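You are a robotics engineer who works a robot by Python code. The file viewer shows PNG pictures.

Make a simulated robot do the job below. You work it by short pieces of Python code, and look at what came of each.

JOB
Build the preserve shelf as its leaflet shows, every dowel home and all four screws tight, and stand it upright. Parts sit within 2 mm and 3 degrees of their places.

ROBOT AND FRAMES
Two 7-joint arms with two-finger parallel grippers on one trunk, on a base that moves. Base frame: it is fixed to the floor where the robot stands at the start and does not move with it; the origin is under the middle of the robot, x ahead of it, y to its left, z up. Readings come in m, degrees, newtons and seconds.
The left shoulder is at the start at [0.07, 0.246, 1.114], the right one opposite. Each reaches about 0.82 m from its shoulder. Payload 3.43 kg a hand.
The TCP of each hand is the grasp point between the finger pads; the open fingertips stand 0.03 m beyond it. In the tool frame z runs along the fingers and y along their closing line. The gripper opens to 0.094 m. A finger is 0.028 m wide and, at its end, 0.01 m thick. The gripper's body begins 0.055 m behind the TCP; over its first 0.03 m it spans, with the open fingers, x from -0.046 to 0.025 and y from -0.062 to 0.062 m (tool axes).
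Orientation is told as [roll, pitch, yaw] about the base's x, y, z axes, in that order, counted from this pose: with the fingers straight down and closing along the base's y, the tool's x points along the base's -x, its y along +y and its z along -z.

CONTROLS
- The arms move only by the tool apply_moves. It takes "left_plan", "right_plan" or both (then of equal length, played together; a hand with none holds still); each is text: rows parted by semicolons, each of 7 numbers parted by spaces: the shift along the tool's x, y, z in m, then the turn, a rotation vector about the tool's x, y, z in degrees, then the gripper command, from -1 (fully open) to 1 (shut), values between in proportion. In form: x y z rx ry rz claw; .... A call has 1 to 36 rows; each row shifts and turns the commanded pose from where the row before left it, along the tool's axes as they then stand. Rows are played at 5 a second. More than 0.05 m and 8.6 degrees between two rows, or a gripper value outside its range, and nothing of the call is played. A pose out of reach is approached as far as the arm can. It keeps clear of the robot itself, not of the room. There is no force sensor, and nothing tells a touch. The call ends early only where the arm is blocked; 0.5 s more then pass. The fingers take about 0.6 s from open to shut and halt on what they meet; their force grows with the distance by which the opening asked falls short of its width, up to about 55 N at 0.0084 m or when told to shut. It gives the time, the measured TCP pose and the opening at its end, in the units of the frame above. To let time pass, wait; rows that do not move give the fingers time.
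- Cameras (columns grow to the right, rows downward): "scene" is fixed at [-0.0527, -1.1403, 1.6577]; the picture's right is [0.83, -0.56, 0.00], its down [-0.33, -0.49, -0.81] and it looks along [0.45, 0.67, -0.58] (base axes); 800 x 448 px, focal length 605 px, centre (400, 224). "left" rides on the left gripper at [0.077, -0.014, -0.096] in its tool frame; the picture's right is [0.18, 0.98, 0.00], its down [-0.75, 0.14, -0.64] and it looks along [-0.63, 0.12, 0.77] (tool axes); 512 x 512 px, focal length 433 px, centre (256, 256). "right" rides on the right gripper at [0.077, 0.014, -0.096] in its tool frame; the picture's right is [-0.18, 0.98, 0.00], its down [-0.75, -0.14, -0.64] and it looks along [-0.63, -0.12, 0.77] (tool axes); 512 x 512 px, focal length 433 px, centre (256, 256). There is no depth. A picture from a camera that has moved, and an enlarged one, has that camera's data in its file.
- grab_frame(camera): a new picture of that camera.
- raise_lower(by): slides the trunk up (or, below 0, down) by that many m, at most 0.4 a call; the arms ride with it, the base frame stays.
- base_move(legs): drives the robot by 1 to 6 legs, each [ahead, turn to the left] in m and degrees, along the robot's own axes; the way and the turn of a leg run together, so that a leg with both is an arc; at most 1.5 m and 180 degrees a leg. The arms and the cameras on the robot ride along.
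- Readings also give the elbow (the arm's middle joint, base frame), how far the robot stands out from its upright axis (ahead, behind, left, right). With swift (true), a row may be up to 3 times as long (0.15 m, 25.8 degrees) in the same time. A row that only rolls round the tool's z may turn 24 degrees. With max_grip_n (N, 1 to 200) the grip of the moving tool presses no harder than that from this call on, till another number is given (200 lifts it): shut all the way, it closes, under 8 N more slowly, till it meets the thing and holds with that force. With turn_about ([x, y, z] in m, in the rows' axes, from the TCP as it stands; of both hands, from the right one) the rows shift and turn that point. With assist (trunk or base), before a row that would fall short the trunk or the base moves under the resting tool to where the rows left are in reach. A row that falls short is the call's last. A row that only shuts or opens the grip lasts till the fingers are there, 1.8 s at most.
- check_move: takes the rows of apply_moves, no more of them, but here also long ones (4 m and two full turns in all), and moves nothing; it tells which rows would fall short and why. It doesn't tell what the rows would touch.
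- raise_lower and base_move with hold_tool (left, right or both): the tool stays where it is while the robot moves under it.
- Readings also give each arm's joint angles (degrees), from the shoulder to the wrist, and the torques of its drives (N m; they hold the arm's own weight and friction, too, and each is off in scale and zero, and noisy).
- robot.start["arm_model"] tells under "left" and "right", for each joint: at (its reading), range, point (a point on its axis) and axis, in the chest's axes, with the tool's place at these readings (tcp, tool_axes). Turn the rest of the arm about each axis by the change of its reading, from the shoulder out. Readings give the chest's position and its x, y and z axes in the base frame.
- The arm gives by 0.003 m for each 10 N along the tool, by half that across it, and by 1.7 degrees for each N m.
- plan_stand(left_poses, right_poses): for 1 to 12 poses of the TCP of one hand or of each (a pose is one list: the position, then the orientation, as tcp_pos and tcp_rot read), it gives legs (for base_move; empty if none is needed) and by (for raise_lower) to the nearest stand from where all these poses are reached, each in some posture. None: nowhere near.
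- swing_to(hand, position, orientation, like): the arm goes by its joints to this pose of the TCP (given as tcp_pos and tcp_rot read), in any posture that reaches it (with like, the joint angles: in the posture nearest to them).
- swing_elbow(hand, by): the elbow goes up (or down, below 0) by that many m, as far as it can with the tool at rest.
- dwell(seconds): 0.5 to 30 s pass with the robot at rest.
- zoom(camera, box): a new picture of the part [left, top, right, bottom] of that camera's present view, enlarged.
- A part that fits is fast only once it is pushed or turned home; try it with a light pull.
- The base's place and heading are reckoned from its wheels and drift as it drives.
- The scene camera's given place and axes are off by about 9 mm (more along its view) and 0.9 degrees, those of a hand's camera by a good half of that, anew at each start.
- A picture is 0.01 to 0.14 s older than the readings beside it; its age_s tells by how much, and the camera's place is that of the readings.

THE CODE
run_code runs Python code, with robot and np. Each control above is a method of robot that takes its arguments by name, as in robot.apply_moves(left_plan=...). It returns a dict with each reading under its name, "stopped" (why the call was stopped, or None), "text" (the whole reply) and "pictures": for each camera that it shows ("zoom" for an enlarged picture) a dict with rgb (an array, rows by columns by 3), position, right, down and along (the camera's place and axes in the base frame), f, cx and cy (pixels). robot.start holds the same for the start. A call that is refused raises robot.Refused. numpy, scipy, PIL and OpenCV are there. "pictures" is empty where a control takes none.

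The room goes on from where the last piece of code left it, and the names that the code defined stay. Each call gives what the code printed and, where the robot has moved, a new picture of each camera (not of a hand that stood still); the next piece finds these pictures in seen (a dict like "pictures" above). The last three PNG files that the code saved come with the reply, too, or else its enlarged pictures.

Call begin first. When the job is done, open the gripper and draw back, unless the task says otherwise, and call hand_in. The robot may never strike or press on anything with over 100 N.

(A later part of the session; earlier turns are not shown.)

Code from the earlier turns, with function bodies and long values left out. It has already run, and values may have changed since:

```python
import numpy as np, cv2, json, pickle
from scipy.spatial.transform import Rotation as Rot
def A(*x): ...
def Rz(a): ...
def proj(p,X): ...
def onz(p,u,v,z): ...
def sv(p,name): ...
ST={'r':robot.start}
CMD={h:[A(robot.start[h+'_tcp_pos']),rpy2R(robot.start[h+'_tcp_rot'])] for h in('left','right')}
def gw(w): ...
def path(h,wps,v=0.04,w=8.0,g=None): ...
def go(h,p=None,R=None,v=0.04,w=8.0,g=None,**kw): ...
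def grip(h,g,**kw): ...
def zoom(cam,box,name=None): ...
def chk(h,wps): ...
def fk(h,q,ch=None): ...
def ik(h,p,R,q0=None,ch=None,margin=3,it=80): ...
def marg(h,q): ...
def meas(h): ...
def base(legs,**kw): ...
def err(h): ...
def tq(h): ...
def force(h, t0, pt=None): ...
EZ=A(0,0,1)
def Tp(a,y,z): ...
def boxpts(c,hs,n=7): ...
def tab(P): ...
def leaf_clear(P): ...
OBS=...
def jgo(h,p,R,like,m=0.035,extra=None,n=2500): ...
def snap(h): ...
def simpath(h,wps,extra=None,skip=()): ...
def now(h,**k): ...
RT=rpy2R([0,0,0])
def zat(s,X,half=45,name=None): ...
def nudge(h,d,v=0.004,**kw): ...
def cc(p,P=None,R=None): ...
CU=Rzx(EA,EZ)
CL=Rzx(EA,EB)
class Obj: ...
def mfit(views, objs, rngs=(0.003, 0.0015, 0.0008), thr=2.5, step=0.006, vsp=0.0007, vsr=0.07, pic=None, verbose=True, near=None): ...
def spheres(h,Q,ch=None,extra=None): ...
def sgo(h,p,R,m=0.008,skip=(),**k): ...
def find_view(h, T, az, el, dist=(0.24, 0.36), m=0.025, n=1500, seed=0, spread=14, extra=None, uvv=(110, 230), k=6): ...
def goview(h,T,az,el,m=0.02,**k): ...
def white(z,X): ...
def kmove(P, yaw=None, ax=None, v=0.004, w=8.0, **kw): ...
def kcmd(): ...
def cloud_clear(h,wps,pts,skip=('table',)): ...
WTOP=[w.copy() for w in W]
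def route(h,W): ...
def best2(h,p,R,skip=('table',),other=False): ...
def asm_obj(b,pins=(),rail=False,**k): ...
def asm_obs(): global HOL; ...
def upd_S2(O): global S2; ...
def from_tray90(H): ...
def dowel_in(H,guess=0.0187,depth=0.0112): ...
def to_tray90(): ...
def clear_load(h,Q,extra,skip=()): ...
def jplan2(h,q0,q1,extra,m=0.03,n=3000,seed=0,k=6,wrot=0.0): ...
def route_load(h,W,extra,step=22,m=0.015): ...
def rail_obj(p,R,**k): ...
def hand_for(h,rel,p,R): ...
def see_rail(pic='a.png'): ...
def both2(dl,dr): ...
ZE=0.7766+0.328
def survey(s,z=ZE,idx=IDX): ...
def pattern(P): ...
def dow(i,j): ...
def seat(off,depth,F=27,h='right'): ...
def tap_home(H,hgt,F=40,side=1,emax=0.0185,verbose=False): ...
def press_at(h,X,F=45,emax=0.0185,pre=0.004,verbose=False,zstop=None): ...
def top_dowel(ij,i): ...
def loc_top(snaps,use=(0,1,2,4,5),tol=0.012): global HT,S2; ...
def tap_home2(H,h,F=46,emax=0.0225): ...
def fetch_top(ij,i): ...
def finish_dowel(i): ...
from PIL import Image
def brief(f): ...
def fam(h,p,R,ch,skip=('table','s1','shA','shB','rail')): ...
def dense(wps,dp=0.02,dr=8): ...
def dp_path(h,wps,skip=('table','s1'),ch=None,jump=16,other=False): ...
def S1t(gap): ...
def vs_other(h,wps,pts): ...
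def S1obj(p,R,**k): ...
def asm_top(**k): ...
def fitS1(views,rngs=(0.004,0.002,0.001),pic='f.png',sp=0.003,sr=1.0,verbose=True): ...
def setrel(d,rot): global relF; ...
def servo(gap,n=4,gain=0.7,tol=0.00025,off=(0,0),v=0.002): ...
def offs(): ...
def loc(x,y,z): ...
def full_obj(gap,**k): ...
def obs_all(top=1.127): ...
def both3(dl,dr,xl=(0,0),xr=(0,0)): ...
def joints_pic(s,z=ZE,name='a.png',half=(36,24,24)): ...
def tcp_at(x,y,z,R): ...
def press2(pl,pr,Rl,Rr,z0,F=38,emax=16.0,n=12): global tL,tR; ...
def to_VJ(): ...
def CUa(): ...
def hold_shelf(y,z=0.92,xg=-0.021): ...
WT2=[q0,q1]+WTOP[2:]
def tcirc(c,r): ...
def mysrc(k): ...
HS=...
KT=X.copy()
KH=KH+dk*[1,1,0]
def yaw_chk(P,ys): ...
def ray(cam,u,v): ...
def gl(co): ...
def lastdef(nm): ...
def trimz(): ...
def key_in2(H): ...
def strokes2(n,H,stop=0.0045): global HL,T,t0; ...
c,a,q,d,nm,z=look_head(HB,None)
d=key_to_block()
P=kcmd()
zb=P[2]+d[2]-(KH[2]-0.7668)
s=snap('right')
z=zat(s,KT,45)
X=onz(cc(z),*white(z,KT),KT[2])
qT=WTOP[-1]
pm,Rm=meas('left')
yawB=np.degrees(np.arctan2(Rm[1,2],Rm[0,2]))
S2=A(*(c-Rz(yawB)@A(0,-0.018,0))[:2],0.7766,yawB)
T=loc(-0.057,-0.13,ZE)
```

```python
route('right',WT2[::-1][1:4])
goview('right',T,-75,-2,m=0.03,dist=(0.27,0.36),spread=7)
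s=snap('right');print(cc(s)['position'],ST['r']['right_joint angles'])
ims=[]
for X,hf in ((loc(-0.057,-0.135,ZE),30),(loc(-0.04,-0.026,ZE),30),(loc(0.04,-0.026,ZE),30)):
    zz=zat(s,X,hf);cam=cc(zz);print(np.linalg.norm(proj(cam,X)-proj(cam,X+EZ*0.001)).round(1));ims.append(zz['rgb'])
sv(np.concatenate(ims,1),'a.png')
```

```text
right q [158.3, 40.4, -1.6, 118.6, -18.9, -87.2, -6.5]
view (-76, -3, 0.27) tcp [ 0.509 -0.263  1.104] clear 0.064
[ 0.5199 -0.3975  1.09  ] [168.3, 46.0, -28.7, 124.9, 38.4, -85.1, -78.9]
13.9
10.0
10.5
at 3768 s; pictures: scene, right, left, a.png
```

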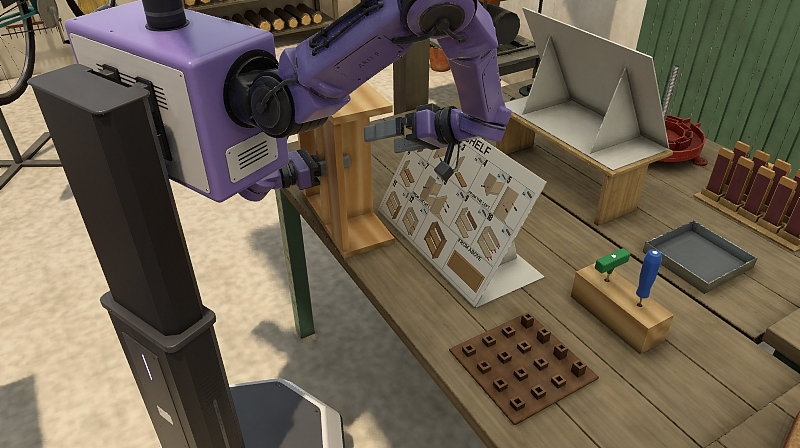

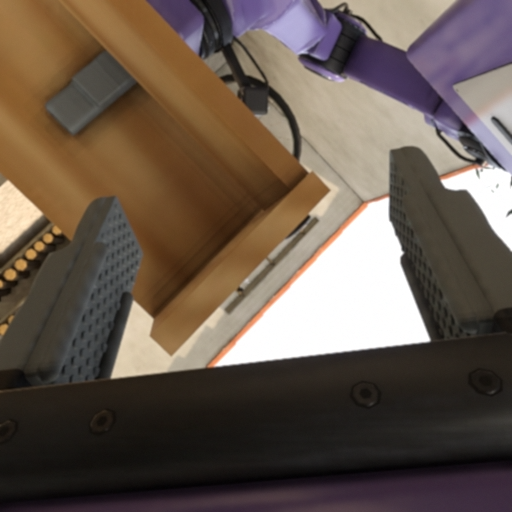

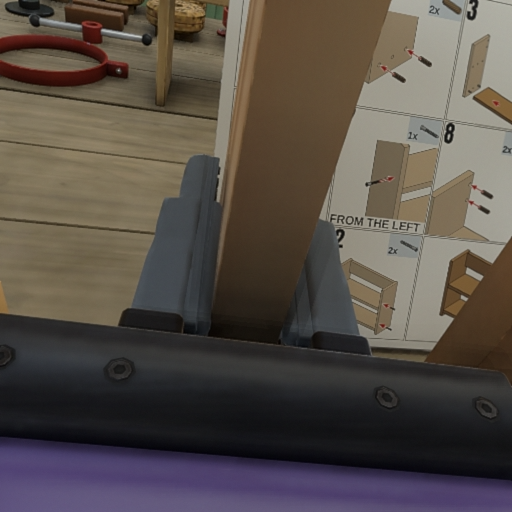

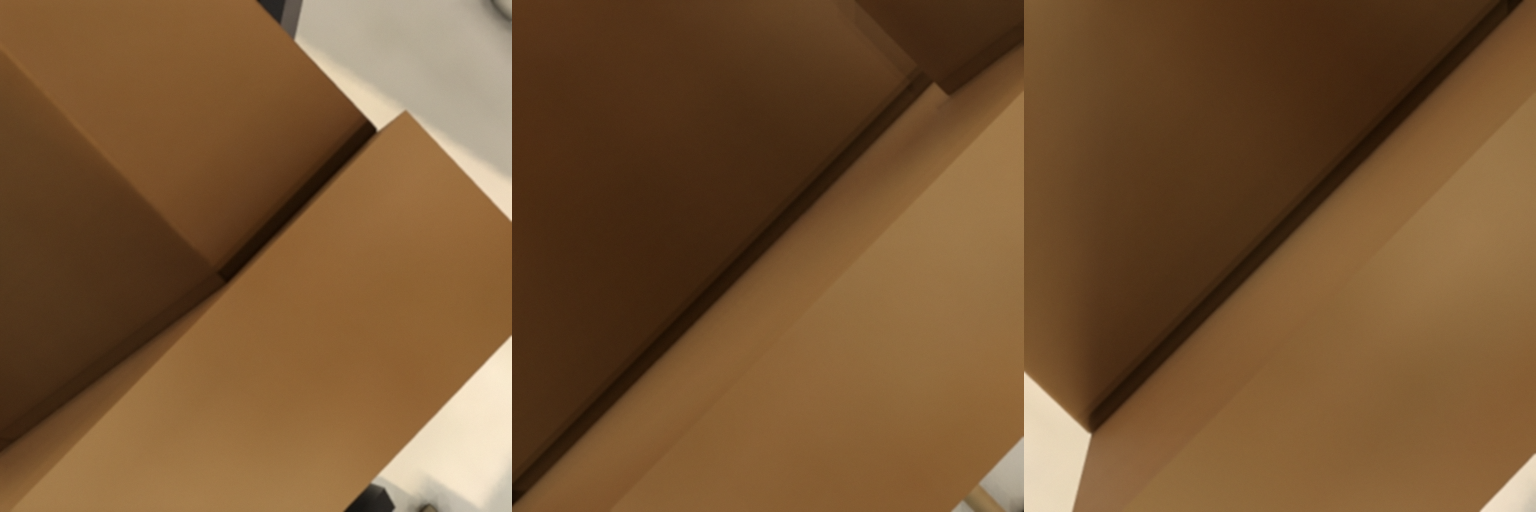

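```python
sgo('right',A(0.576,-0.36,1.09),fk('right',WT2[2])[1])
route('right',WT2[3:])
pm,Rm=meas('left')
pa=A(S2[0],S2[1],0.7766);Ra=Rz(S2[3])
UB=[(A(0,0,-0.008),A(0.065,0.15,0.008)),(A(0,0,0.336),A(0.065,0.15,0.008)),(A(0,0.122,0.164),A(0.065,0.008,0.164)),(A(0,-0.018,0.164),A(0.065,0.008,0.164)),(A(-0.057,-0.11,0.164),A(0.008,0.035,0.164))]
UP=(np.concatenate([boxpts(c_,h_,9) for c_,h_ in UB])@Ra.T+pa-pm)@Rm
print(UP.min(0),UP.max(0),tab(pm))
SAVED={k:OBS.pop(k) for k in ('shA','shB','rail','s1')}
yU=0.20
WU=[(A(pm[0],pm[1],pm[2]+0.02),Rm),(Tp(0.05,0.06,0.99),CU),(Tp(0.06,yU-0.02,1.045),CU),(Tp(0.06,yU-0.02,1.045),CL),(Tp(0.07,yU,0.97),CL),(Tp(0.07,yU,0.93),CL)]
print(cloud_clear('left',WU,UP),vs_other('left',WU,UP))
print(simpath('left',WU),chk('left',WU))
q=A(ST['r']['left_joint angles'])
for p_,R_,g_ in path('left',WU,0.02,6)[::1]:
    q,e_=ik('left',p_,R_,q)
    if np.random.rand()<0.25: print(tab(p_).round(3),q.round(),marg('left',q).min().round())
print(brief(leaf_clear)[:500])
```

```text
right q [156.2, 38.4, -50.4, 114.6, -1.5, -25.0, -25.9]
[-0.1827 -0.1677 -0.0404] [0.1774 0.1325 0.0898] [ 0.0509 -0.0219  0.9432]
{'leaflet': 0.015, 'chest': np.float64(0.127), 'zmin': np.float64(0.762)} 0.271
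{'leaflet': 0.156, 'table': 0.075, 'tray': 0.437, 'tools': 0.542, 'post': 0.427, 'riser': 0.475, 'bench': 0.857, 'chest': 0.064, 'col': 0.186, 'other': 0.387} every row is in reach
[ 0.051 -0.022  0.952] [ 16.  31.  97. 114. 124. -64. -67.] 30.0
[0.051 0.011 0.974] [ 17.  37. 100. 120. 127. -64. -68.] 24.0
[0.05  0.044 0.985] [ 17.  42. 102. 123. 129. -63. -68.] 21.0
[0.06  0.18  1.045] [ 23.  66. 114. 133. 136. -51. -54.] 11.0
[0.06  0.18  1.045] [ 21.  66. 116. 133. 136. -50. -43.] 11.0
[0.07 0.2  0.97] [  5.  56. 128. 118. 113. -39.  38.] 19.0
tab P call1 ->t, t; (Ellipsis, 0) [] t (Ellipsis, 1) [] t (Ellipsis, 2) [] ->z, b; ->a; unit L0 (-0.262, 0, 0.16) list_extend call1 ->n, a; 0.156 - n 0 [] * z 0.76 - n 2 [] * + ->df; np .max|self df, z 1.028 - b 0.008 + -0.455 b - a 0.36 - L5 0 call2 .min|self call0 ret ;
at 3775 s; pictures: scene, right, left
```

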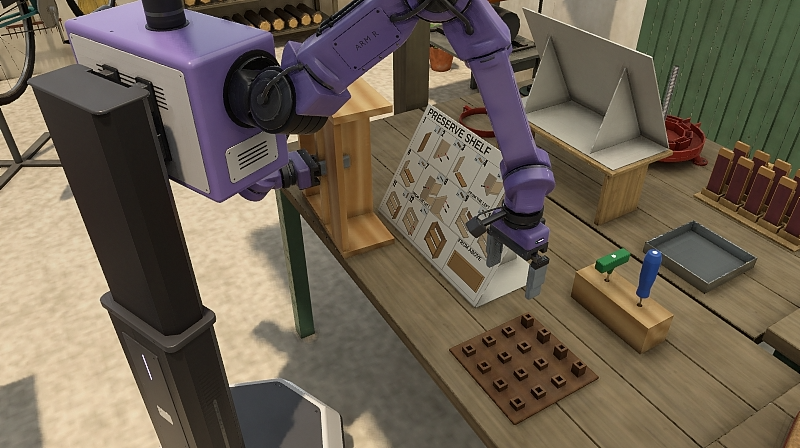

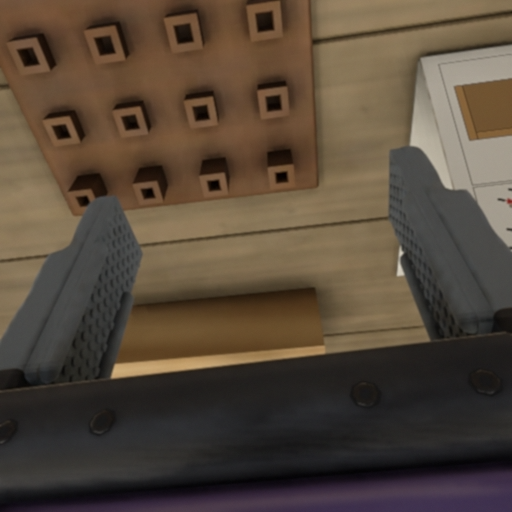

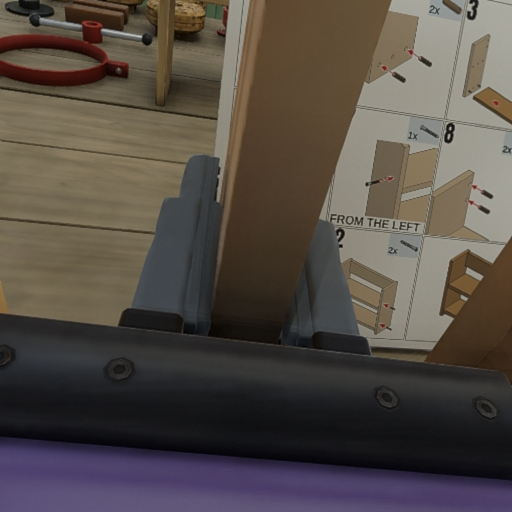

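```python
sc=robot.grab_frame(camera='scene')['pictures']['scene']
print('table corner',tab(onz(sc,257,152,0.7605)),tab(onz(sc,400,113,0.7605)))
s0=snap('left')
go('left',pm,Rm,v=0.003)
t0=tq('left')
go('left',pm+EZ*0.008,Rm,v=0.002)
go('left',pm+EZ*0.025,Rm,v=0.005)
robot.dwell(seconds=1.5)
s1_=snap('left')
print(force('left',t0),err('left'),ST['r']['left_width'])
sv(np.concatenate([s0['rgb'],s1_['rgb']],1),'a.png')
```

```text
table corner [0.0188 0.4475 0.7605] [0.5313 0.4539 0.7605]
(array([ 4.2, -3.9, -5.7]), array([-0.31,  0.51,  0.89])) (array([-0.5815,  0.3489,  2.2805]), array([ 0.0794, -0.0393, -0.0459])) 0.0202
at 3781 s; pictures: scene, left, a.png
```

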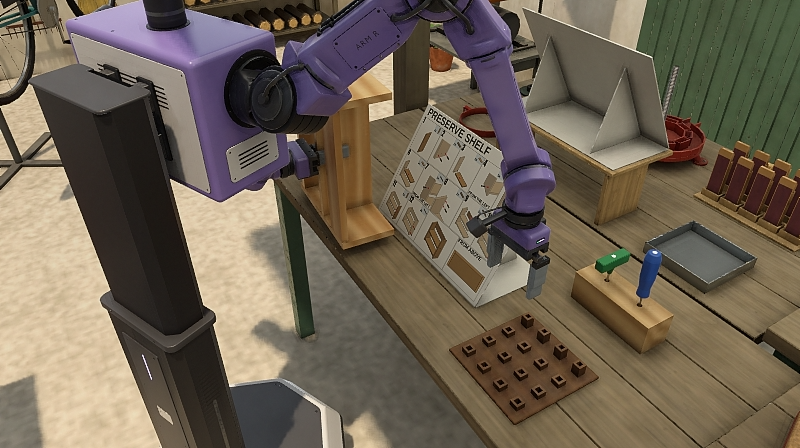

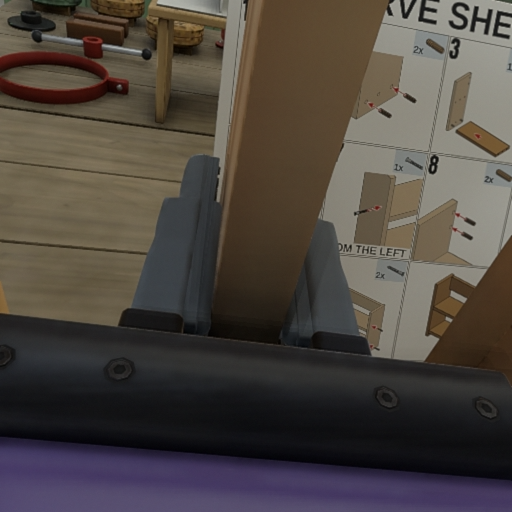

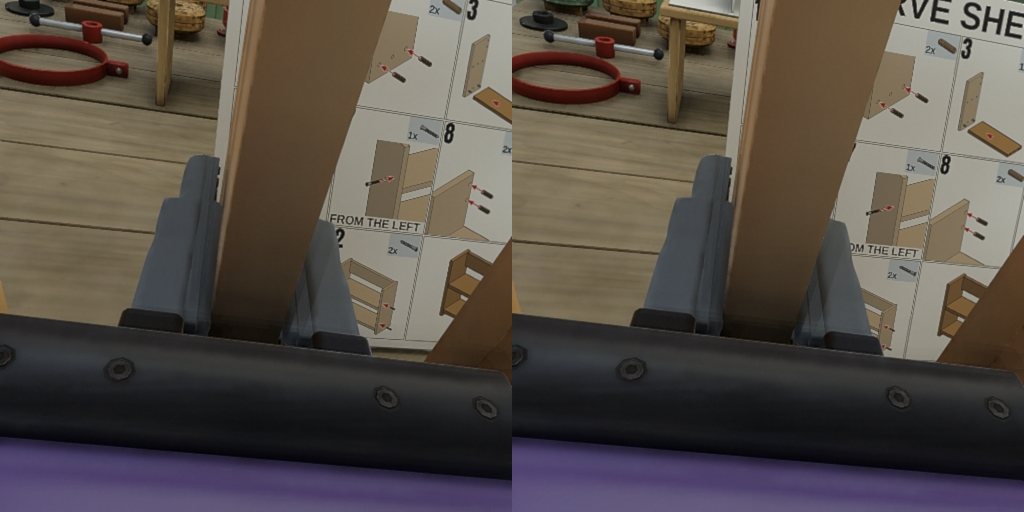

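```python
yU=0.21
WU=[(Tp(0.05,0.06,0.995),CU),(Tp(0.075,0.20,1.045),CU),(Tp(0.075,0.20,1.045),CL),(Tp(0.075,yU,0.96),CL)]
print(cloud_clear('left',WU,UP),chk('left',WU))
go('left',*WU[0],v=0.012,w=1.5)
go('left',*WU[1],v=0.015,w=2)
print(err('left'),ST['r']['left_width'],ST['r']['left_joint angles'],now('left'))
print(cloud_clear('left',WU[2:],UP),chk('left',WU[2:]))
```

```text
{'leaflet': 0.027, 'chest': np.float64(0.131), 'zmin': np.float64(0.789)} every row is in reach
(array([-0.319 ,  0.2862,  1.4575]), array([0.0349, 0.229 , 0.1178])) 0.0203 [26.2, 67.1, 113.2, 130.1, 136.5, -48.2, -58.0] {'leaflet': 0.187, 'table': 0.217, 'tray': 0.668, 'tools': 0.731, 'post': 0.418, 'riser': 0.471, 'bench': 1.073, 'chest': 0.161, 'col': 0.272, 'other': 0.537}
{'leaflet': 0.031, 'chest': np.float64(0.208), 'zmin': np.float64(0.792)} every row is in reach
at 3786 s; pictures: scene, left
```

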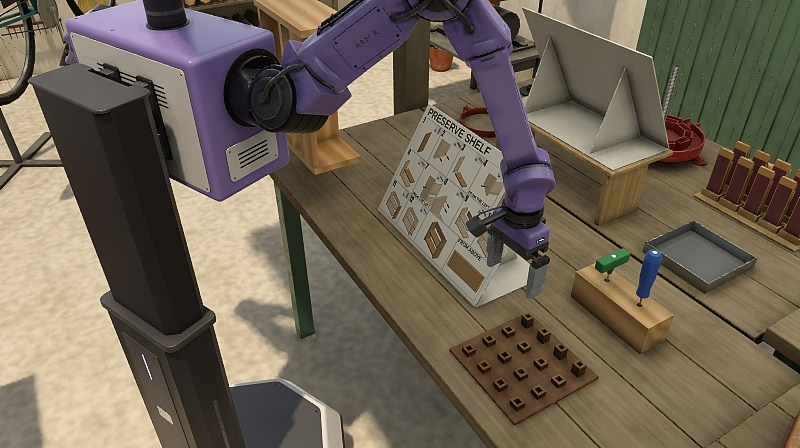

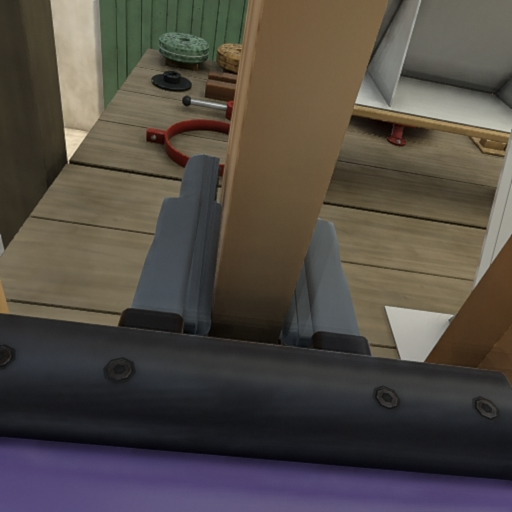

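```python
So,ro=spheres('left',A(ST['r']['left_joint angles']));So=So[0][len(HS):];ro=ro[len(HS):]
Wc=np.concatenate([UP@R_.T+p_ for p_,R_,g_ in path('left',WU[2:3],0.02,6)])
own=(np.linalg.norm(Wc[:,None]-So[None],axis=-1)-ro).min();print('own',own,ST['r']['left_elbow'])
assert own>0.04
Rh=CU@Rz(45);print(Rot.from_matrix(CU.T@CL).as_rotvec(degrees=True))
go('left',WU[2][0],Rh,v=0.015,w=2.5)
print(err('left'),ST['r']['left_width'])
sv(robot.grab_frame(camera='scene')['pictures']['scene']['rgb'],'a.png')
go('left',*WU[2],v=0.015,w=2.5)
print(err('left'),ST['r']['left_width'],ST['r']['left_joint angles'])
```

```text
own 0.16498185141778568 [0.09, 0.4044, 1.1406]
[ -0.  -0. -90.]
(array([ 0.2899, -0.0364,  0.9029]), array([-0.168 ,  0.2592, -0.0862])) 0.0203
(array([ 1.1485, -0.4884,  1.1327]), array([0.3524, 0.2704, 0.0118])) 0.0202 [14.7, 64.2, 125.6, 130.0, 135.5, -43.1, 25.8]
at 3802 s; pictures: scene, left, a.png
```

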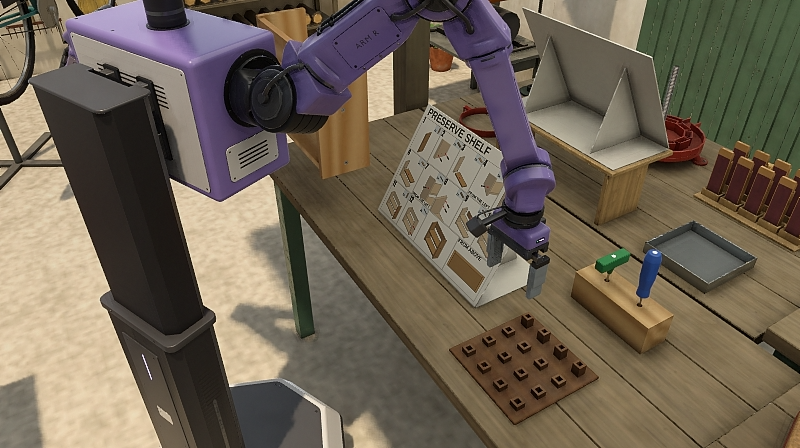

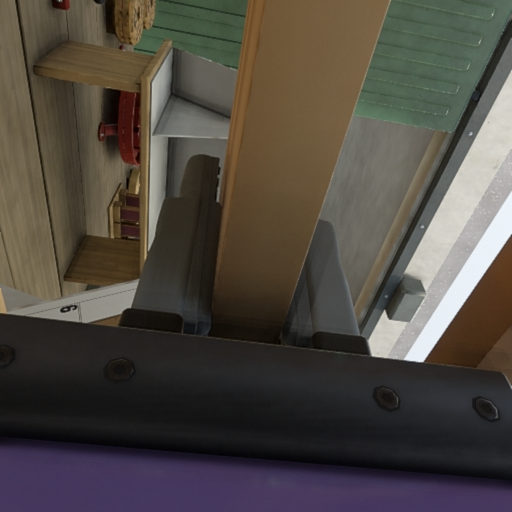

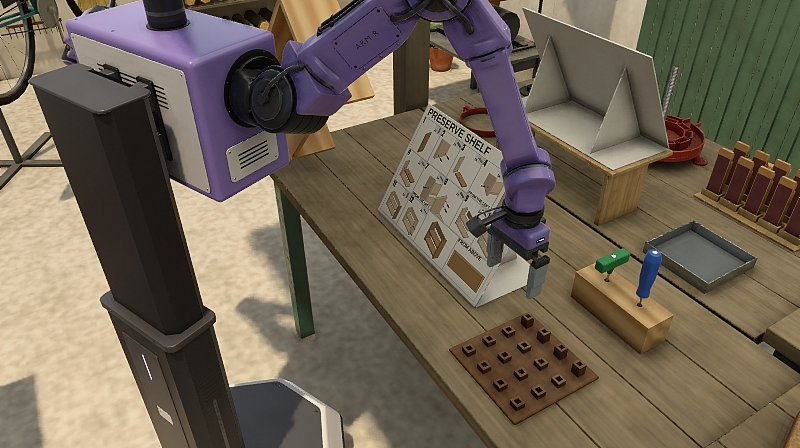

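```python
go('left',*WU[3],v=0.012,w=2)
pm2,Rm2=meas('left');Wc=UP@Rm2.T+pm2;print(tab(Wc).min(0),tab(Wc).max(0),err('left'))
off_=err('left')[0][2]/1000
zc=0.7605+0.1677-off_
go('left',A(CMD['left'][0][0],CMD['left'][0][1],zc+0.008),v=0.005)
go('left',A(CMD['left'][0][0],CMD['left'][0][1],zc+0.004),v=0.002)
t0=tq('left')
for k in range(10):
    nudge('left',[0,0,-0.0012],v=0.0012)
    f_=force('left',t0);pm2,Rm2=meas('left')
    print(round((CMD['left'][0][2]-zc)*1000,1),f_[0],f_[1],err('left')[0].round(1),'zmin %.1f'%(((UP@Rm2.T+pm2)[:,2].min()-0.7605)*1000))
    if f_[0][2]>11: break
```

```text
[0.035  0.0272 0.7934] [0.167  0.3878 1.0949] (array([ 1.4189, -0.1427,  1.8516]), array([ 0.1171,  0.3583, -0.0296]))
2.8 [-4.   1.4  3.3] [ 0.06  0.64 -0.05] [ 1.  -0.2  1.9] zmin 2.4
1.6 [-2.1  0.4  1.8] [0.02 0.4  0.09] [ 0.6 -0.2  1.8] zmin 1.2
0.4 [-3.   1.4  2.6] [ 0.02  0.48 -0.07] [ 1.  -0.5  2.1] zmin 0.1
-0.8 [-3.8  2.3  5.5] [-0.03  0.52 -0.43] [-0.8 -1.1  2.8] zmin 0.0
-2.0 [-5.   1.9  6.9] [-0.02  0.39  0.05] [-0.9 -0.9  3.9] zmin -0.3
-3.2 [-5.5  2.9 10.9] [-0.03  0.53 -0.1 ] [-1.8 -0.2  4.4] zmin -0.9
-4.4 [-3.  3. 17.] [-0.03  0.18  0.13] [-1.  -1.1  5.8] zmin -0.7
at 3812 s; pictures: scene, left
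```

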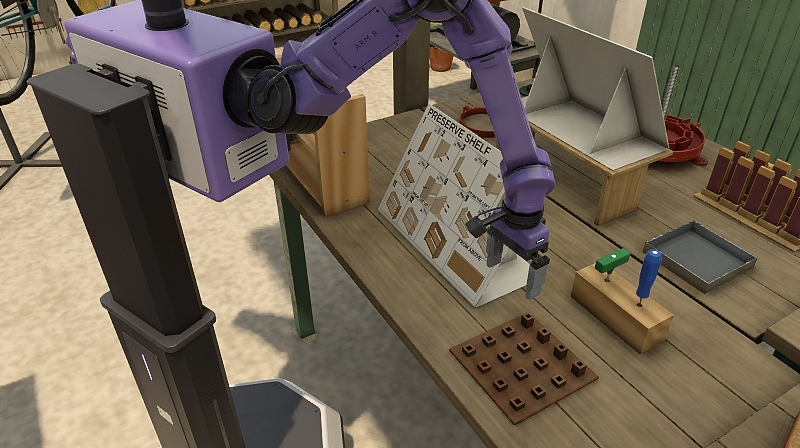

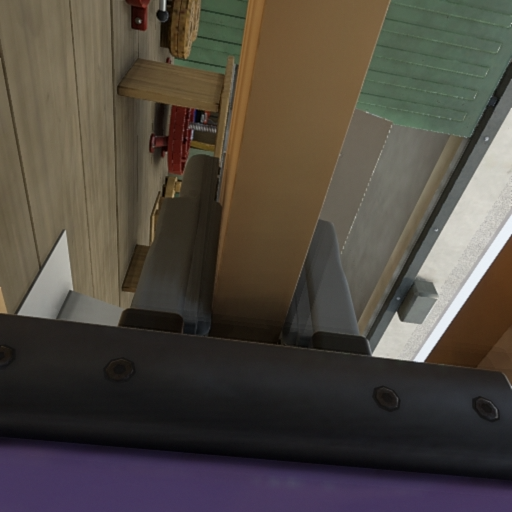

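```python
nudge('left',[0,0,0.002],v=0.0012)
pm2,Rm2=meas('left')
grip('left',gw(0.024));print(err('left')[0],meas('left')[0]-pm2)
grip('left',gw(0.04));e=meas('left')[0]-pm2;print(e)
if abs(e[2])>0.001: nudge('left',[0,0,-e[2]],v=0.002)
PU=(pm2.copy(),Rm2.copy())
print(chk('left',[(CMD['left'][0]-CL[:,2]*0.11,CL)]),simpath('left',[(CMD['left'][0]-CL[:,2]*0.11,CL)]))
t0=tq('left')
go('left',CMD['left'][0]-CL[:,2]*0.03,CL,v=0.006);print(force('left',t0)[0])
go('left',CMD['left'][0]-CL[:,2]*0.08,CL,v=0.012)
print(ST['r']['left_joint angles'],tab(meas('left')[0]))
```

```text
[-0.2304 -0.3795  1.5018] [ 0.0007  0.0006 -0.0023]
[ 0.0018  0.0009 -0.0026]
every row is in reach {'leaflet': 0.175, 'table': 0.073, 'tray': 0.674, 'tools': 0.761, 'post': 0.435, 'riser': 0.488, 'bench': 1.108, 'chest': 0.188, 'col': 0.256, 'other': 0.6}
[ 5.  -0.8  1.3]
[-1.7, 69.8, 117.4, 120.9, 101.3, -58.6, 61.3] [-0.035   0.2099  0.9288]
at 3818 s; pictures: scene, left
```

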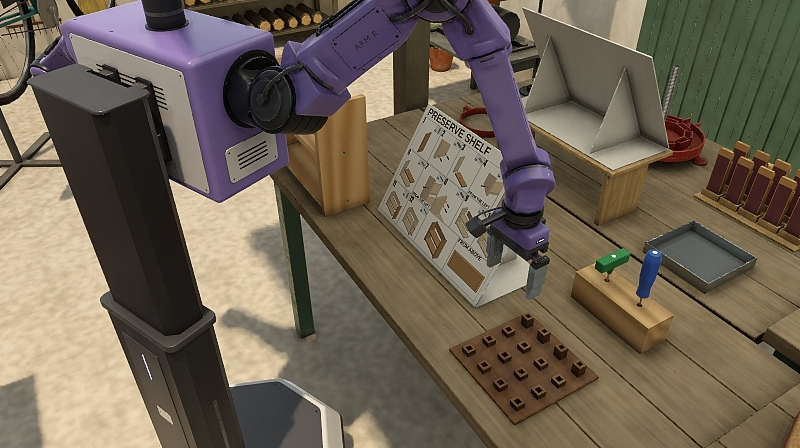

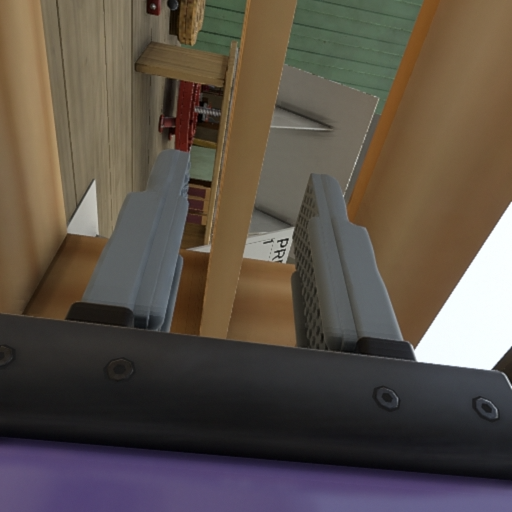

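```python
grip('left',-1)
r=base([[-0.25,0]]);print(r['stopped'])
OBS['unit']=(A(0.025,0.02,0.76),A(0.175,0.395,1.065))
T=Tp(0.06,0.21,0.91)
goview('left',T,185,15,m=0.04,dist=(0.50,0.62),uvv=(140,180),spread=8)
vU=snap('left')
zoom('scene',[230,60,430,230],'a.png')
zoom('scene',[370,190,520,310],'b.png');
```

```text
base [-0.1074, -0.2046, 20.6]
None
view (184, 14, 0.5) tcp [0.149 0.174 0.972] clear 0.13
at 3823 s; pictures: scene, right, left, a.png, b.png
```

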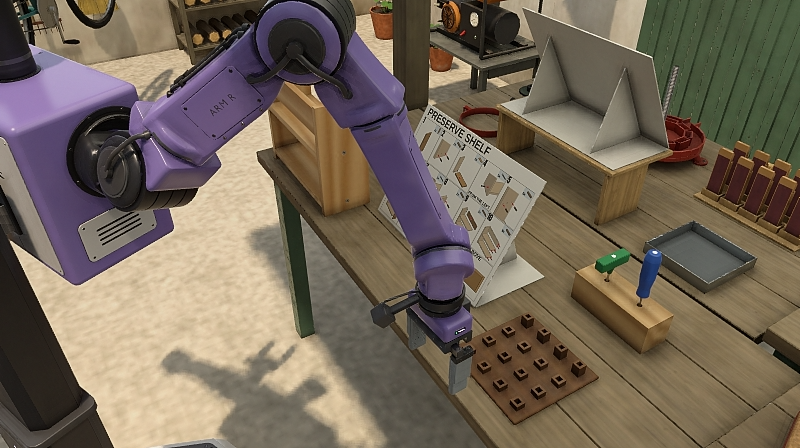

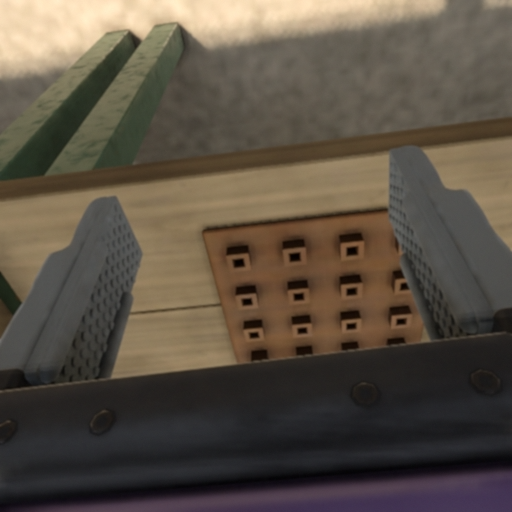

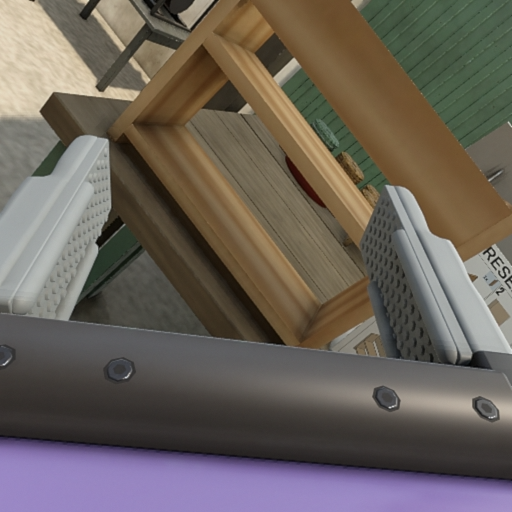

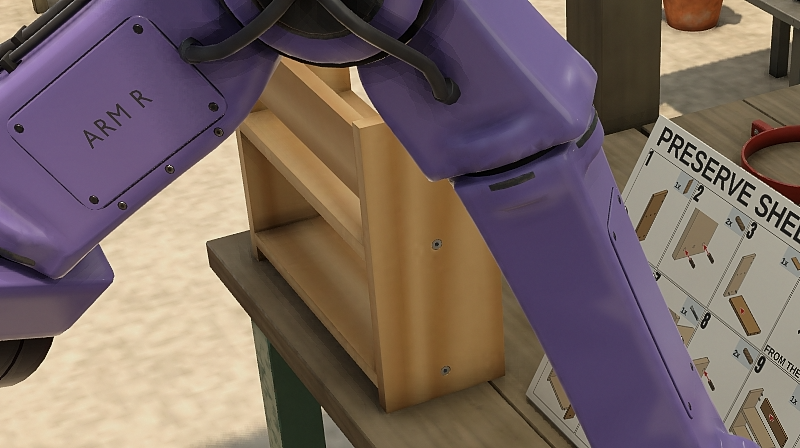

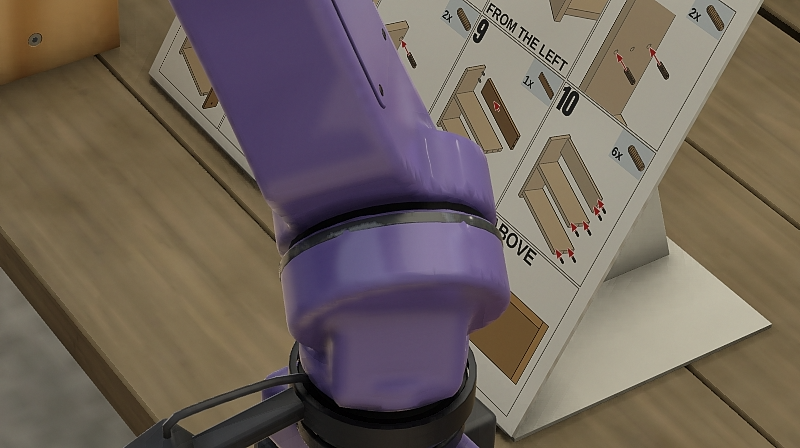

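```python
pu,Ru=PU
# unit pose (S2 frame) from the grip
relU=(Rm.T@(pa-pm),Rm.T@Ra)
pU=pu+Ru@relU[0];RU=Ru@relU[1];print(pU,RU)
def uloc(x,y,z): return pU+RU@A(x,y,z)
views=[]
for zz_,az in ((0.328,178),(0.0,172)):
    T=uloc(-0.065,0.0,zz_)
    goview('left',T,az,8,m=0.04,dist=(0.38,0.46),uvv=(150,180),spread=5)
    s=snap('left');views.append(s);ims=[]
    for y_ in (0.122,-0.018,-0.11):
        X=uloc(-0.065,y_,zz_);u=proj(cc(s),X);print(u.round())
        ims.append(zat(s,X,40)['rgb'])
    sv(np.concatenate([s['rgb']]+ims,1),'j%d.png'%len(views))
```

```text
[0.5485 0.0383 0.9099] [[ 0.9991  0.0015  0.0425]
 [-0.0425  0.0019  0.9991]
 [ 0.0014 -1.      0.0019]]
view (176, 8, 0.38) tcp [0.249 0.376 0.924] clear 0.194
[184. 255.]
[306. 167.]
[403.  98.]
view (170, 8, 0.38) tcp [0.238 0.079 0.922] clear 0.16
[200. 273.]
[304. 164.]
[387.  77.]
at 3827 s; pictures: scene, left
```

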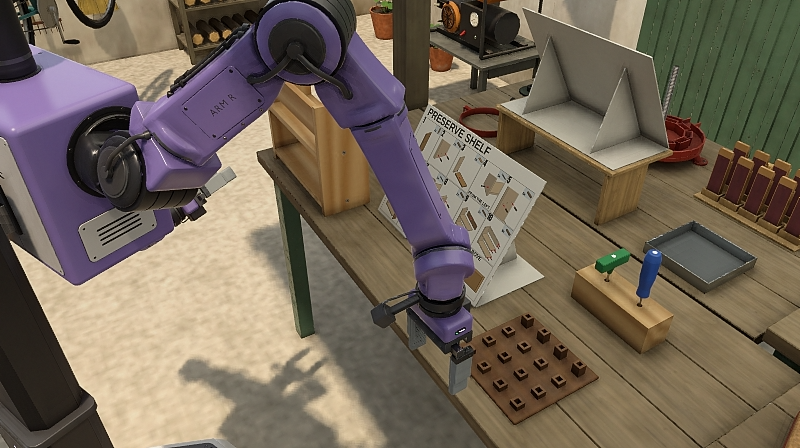

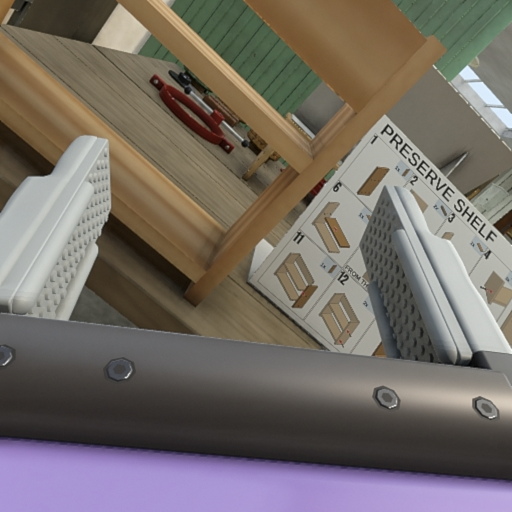

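```python
for n_,nm_ in ((1,'a.png'),(2,'b.png')):
    im=np.array(Image.open('j%d.png'%n_).convert('RGB'))
    sv(im[:,512:],nm_)
objs=[Obj(pU,RU,[b_],sp=0.003,sr=0.7) for b_ in UB]
Ow=mfit([[vU],[views[0]],[views[1]]],[Obj(pU,RU,UB,sp=0.005,sr=1.0)],rngs=(0.008,0.004,0.002,0.001),pic='f.png')
pU,RU=Ow[0];print(pU,'up axis',-RU[:,1],'tilt',np.degrees(np.arccos(-RU[2,1])))
print('feet z',[round(float(uloc(x_,0.15,z_)[2]),4) for x_ in (-0.065,0.065) for z_ in (-0.008,0.336)])
```

```text
fit: [(0, 0, 0, 489, 78), (1, 0, 0, 250, 73), (2, 0, 0, 417, 72)]
  obj 0 d [-7.28 -2.74  0.25 -0.08 -0.03 -0.61] sd [0.46 0.46 0.48 0.04 0.05 0.06]
[0.5412 0.0356 0.9101] up axis [-0.002  -0.0004  1.    ] tilt 0.11777058868336732
feet z [0.76, 0.7602, 0.7602, 0.7604]
at 3827 s; pictures: a.png, b.png, f.png
```

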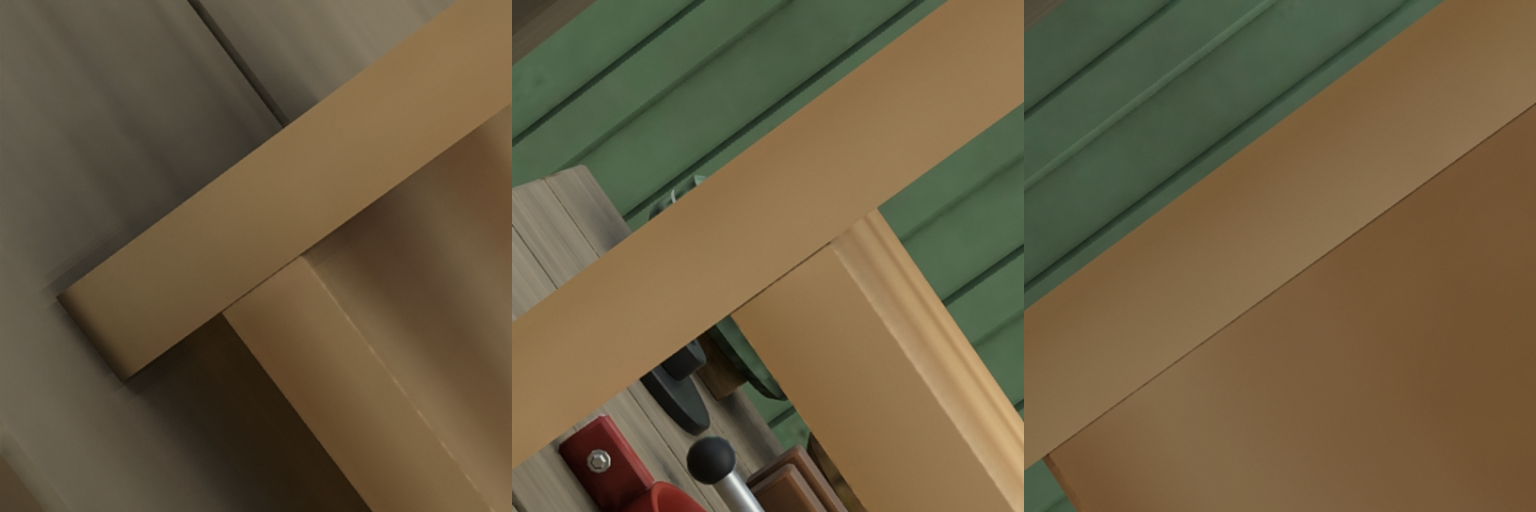

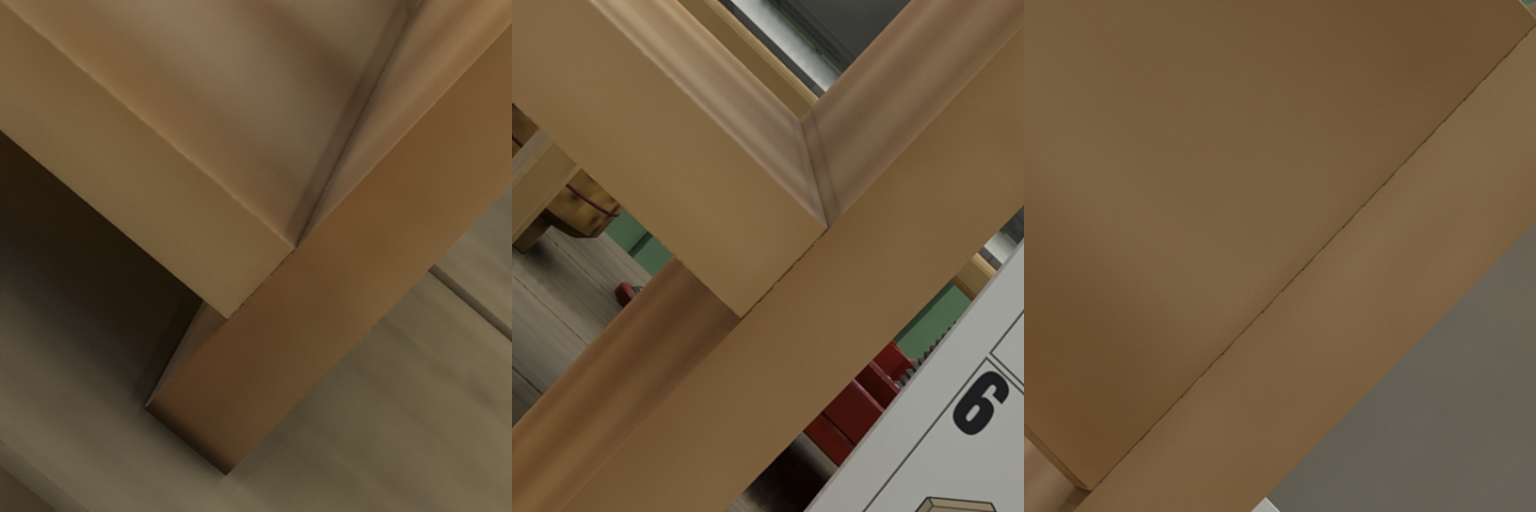

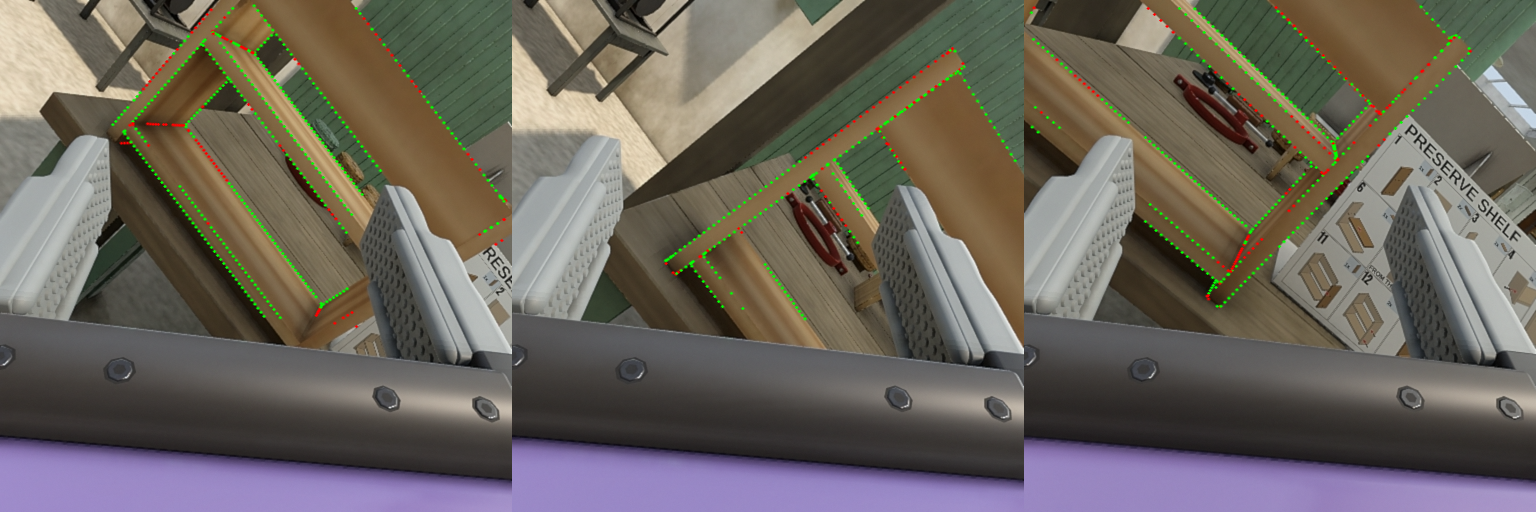

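```python
T=uloc(0,0.05,-0.016)
goview('left',T,225,15,m=0.04,dist=(0.34,0.42),uvv=(150,200),spread=6)
s=snap('left')
ims=[zat(s,uloc(0,y_,-0.016),20)['rgb'] for y_ in (0.122,-0.018)]
sv(np.concatenate([s['rgb']]+ims,1),'a.png')
sgo('left',v_:=A(0.22,0.20,0.98),CMD['left'][1])
pr=A(0.20,-0.72,0.95)
print(simpath('right',[(pr,RT)]),chk('right',[(pr,RT)]))
sgo('right',pr,RT)
zoom('scene',[370,170,520,310],'b.png')
zoom('scene',[230,50,430,230],'c.png');
```

```text
view (214, 15, 0.34) tcp [ 0.364 -0.094  0.897] clear 0.066
{'leaflet': 0.291, 'table': 0.17, 'tray': 0.164, 'tools': 0.403, 'post': 1.139, 'riser': 0.67, 'bench': 0.225, 'unit': 0.612, 'chest': 0.195, 'col': 0.225, 'other': 0.584} every row is in reach
at 3833 s; pictures: scene, right, left, a.png, b.png, c.png
```

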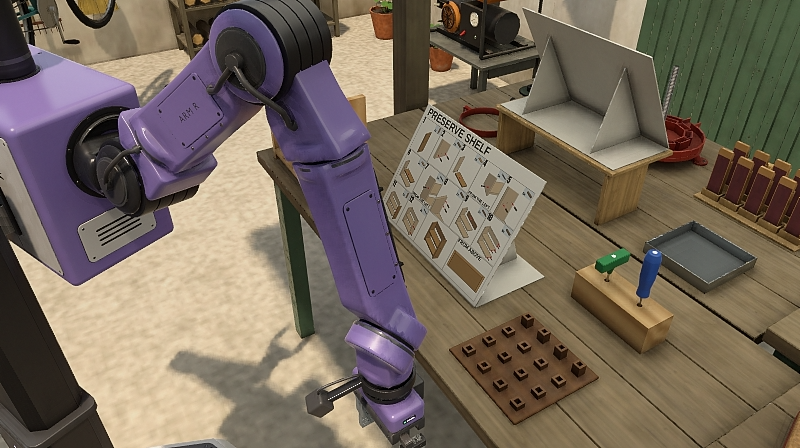

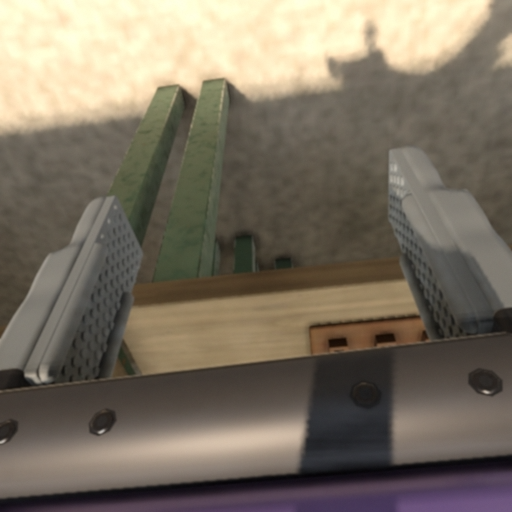

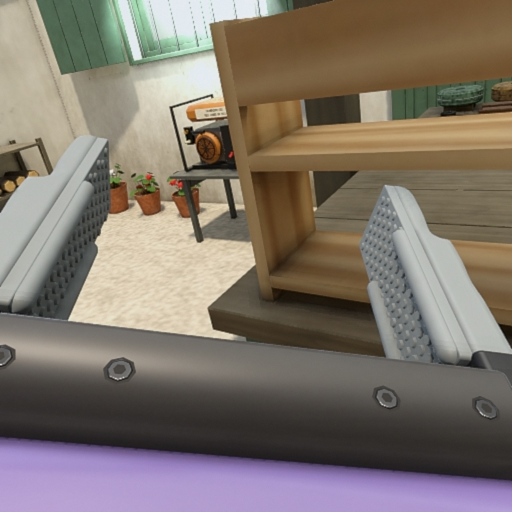

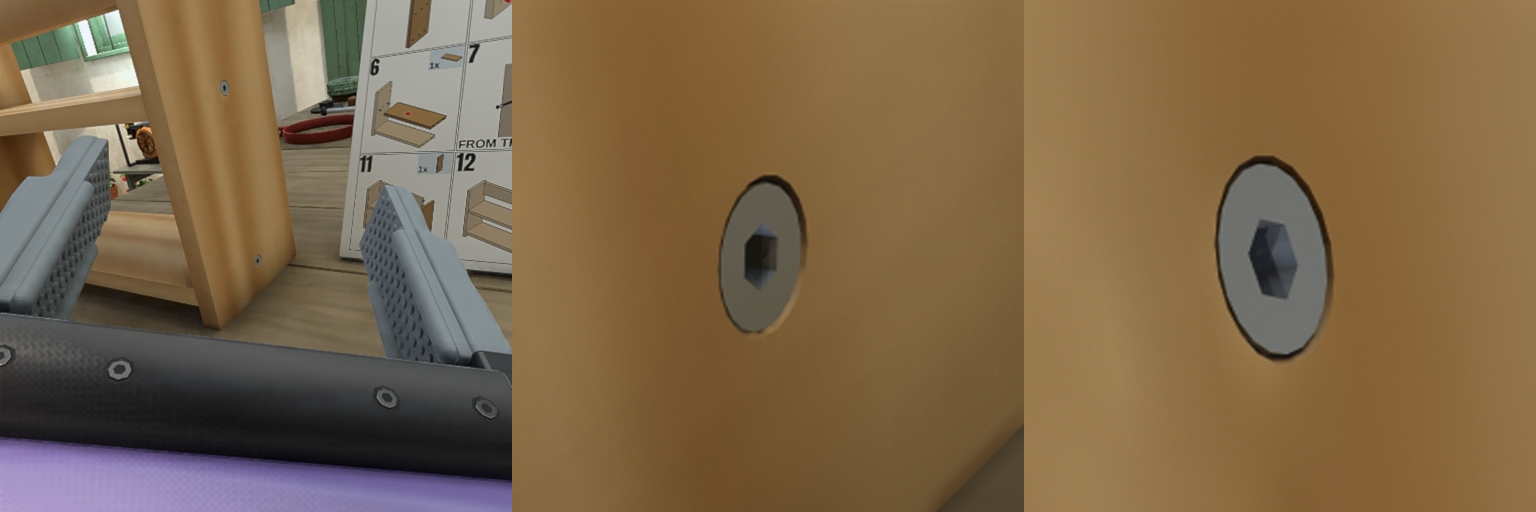

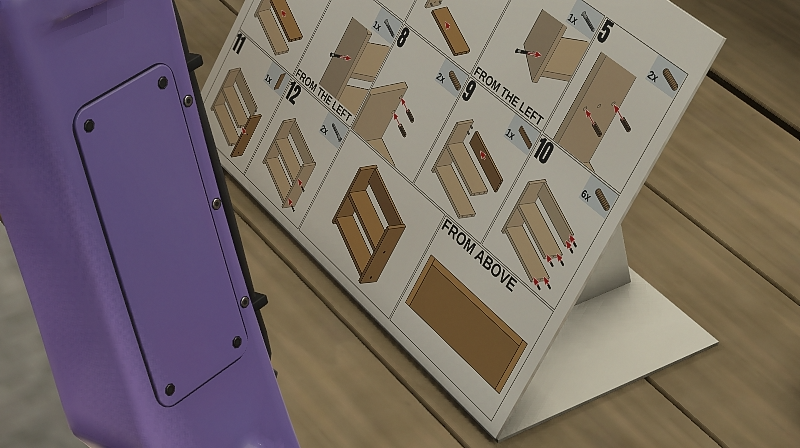

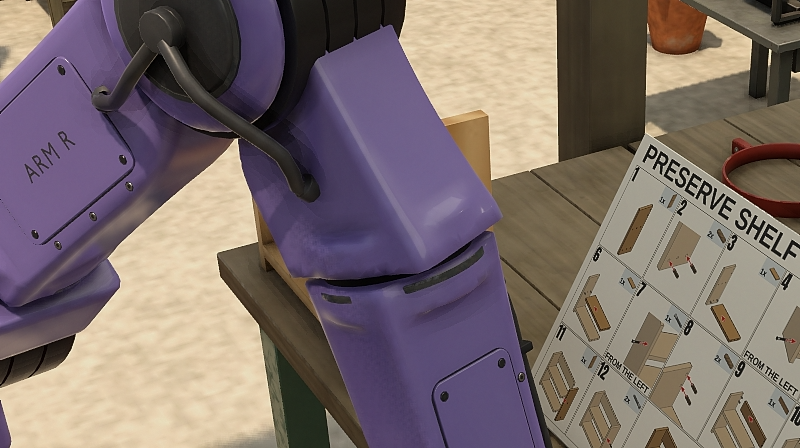

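```python
sA_=snap('left')
robot.dwell(seconds=5)
sB_=snap('left')
print(np.abs(sA_['rgb'].astype(float)-sB_['rgb']).mean(),ST['r']['left_width'],ST['r']['right_width'],min(now('left').values()),min(now('right').values()),now('left')['unit'])
sv(sB_['rgb'],'a.png')
```

```text
6.332684834798177 0.0939 0.0934 0.183 0.201 0.202
at 3838 s; pictures: scene, a.png
```

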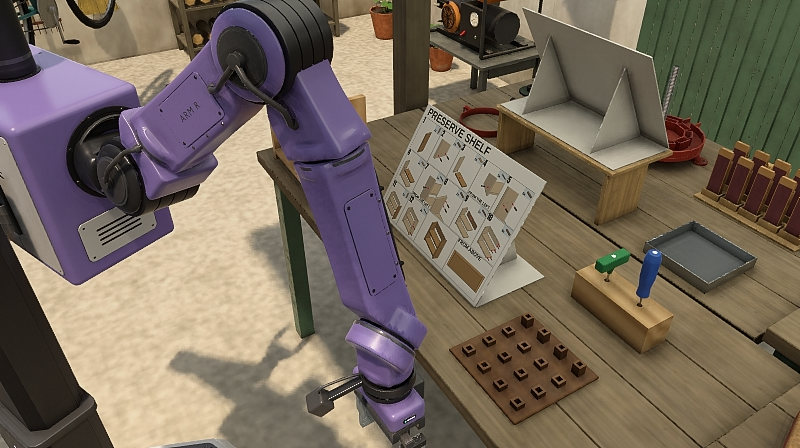

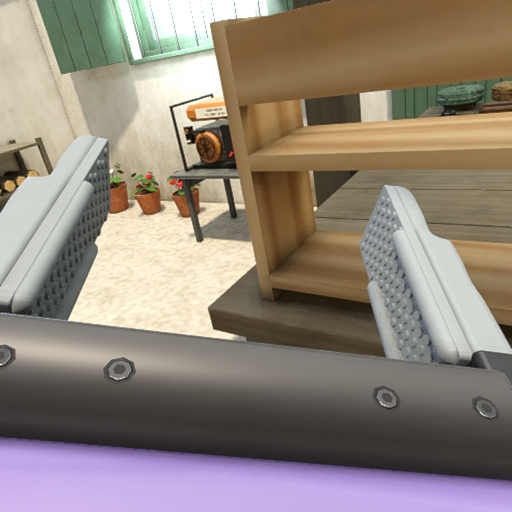

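Request:
hand_in()

```text
Handed in.
```

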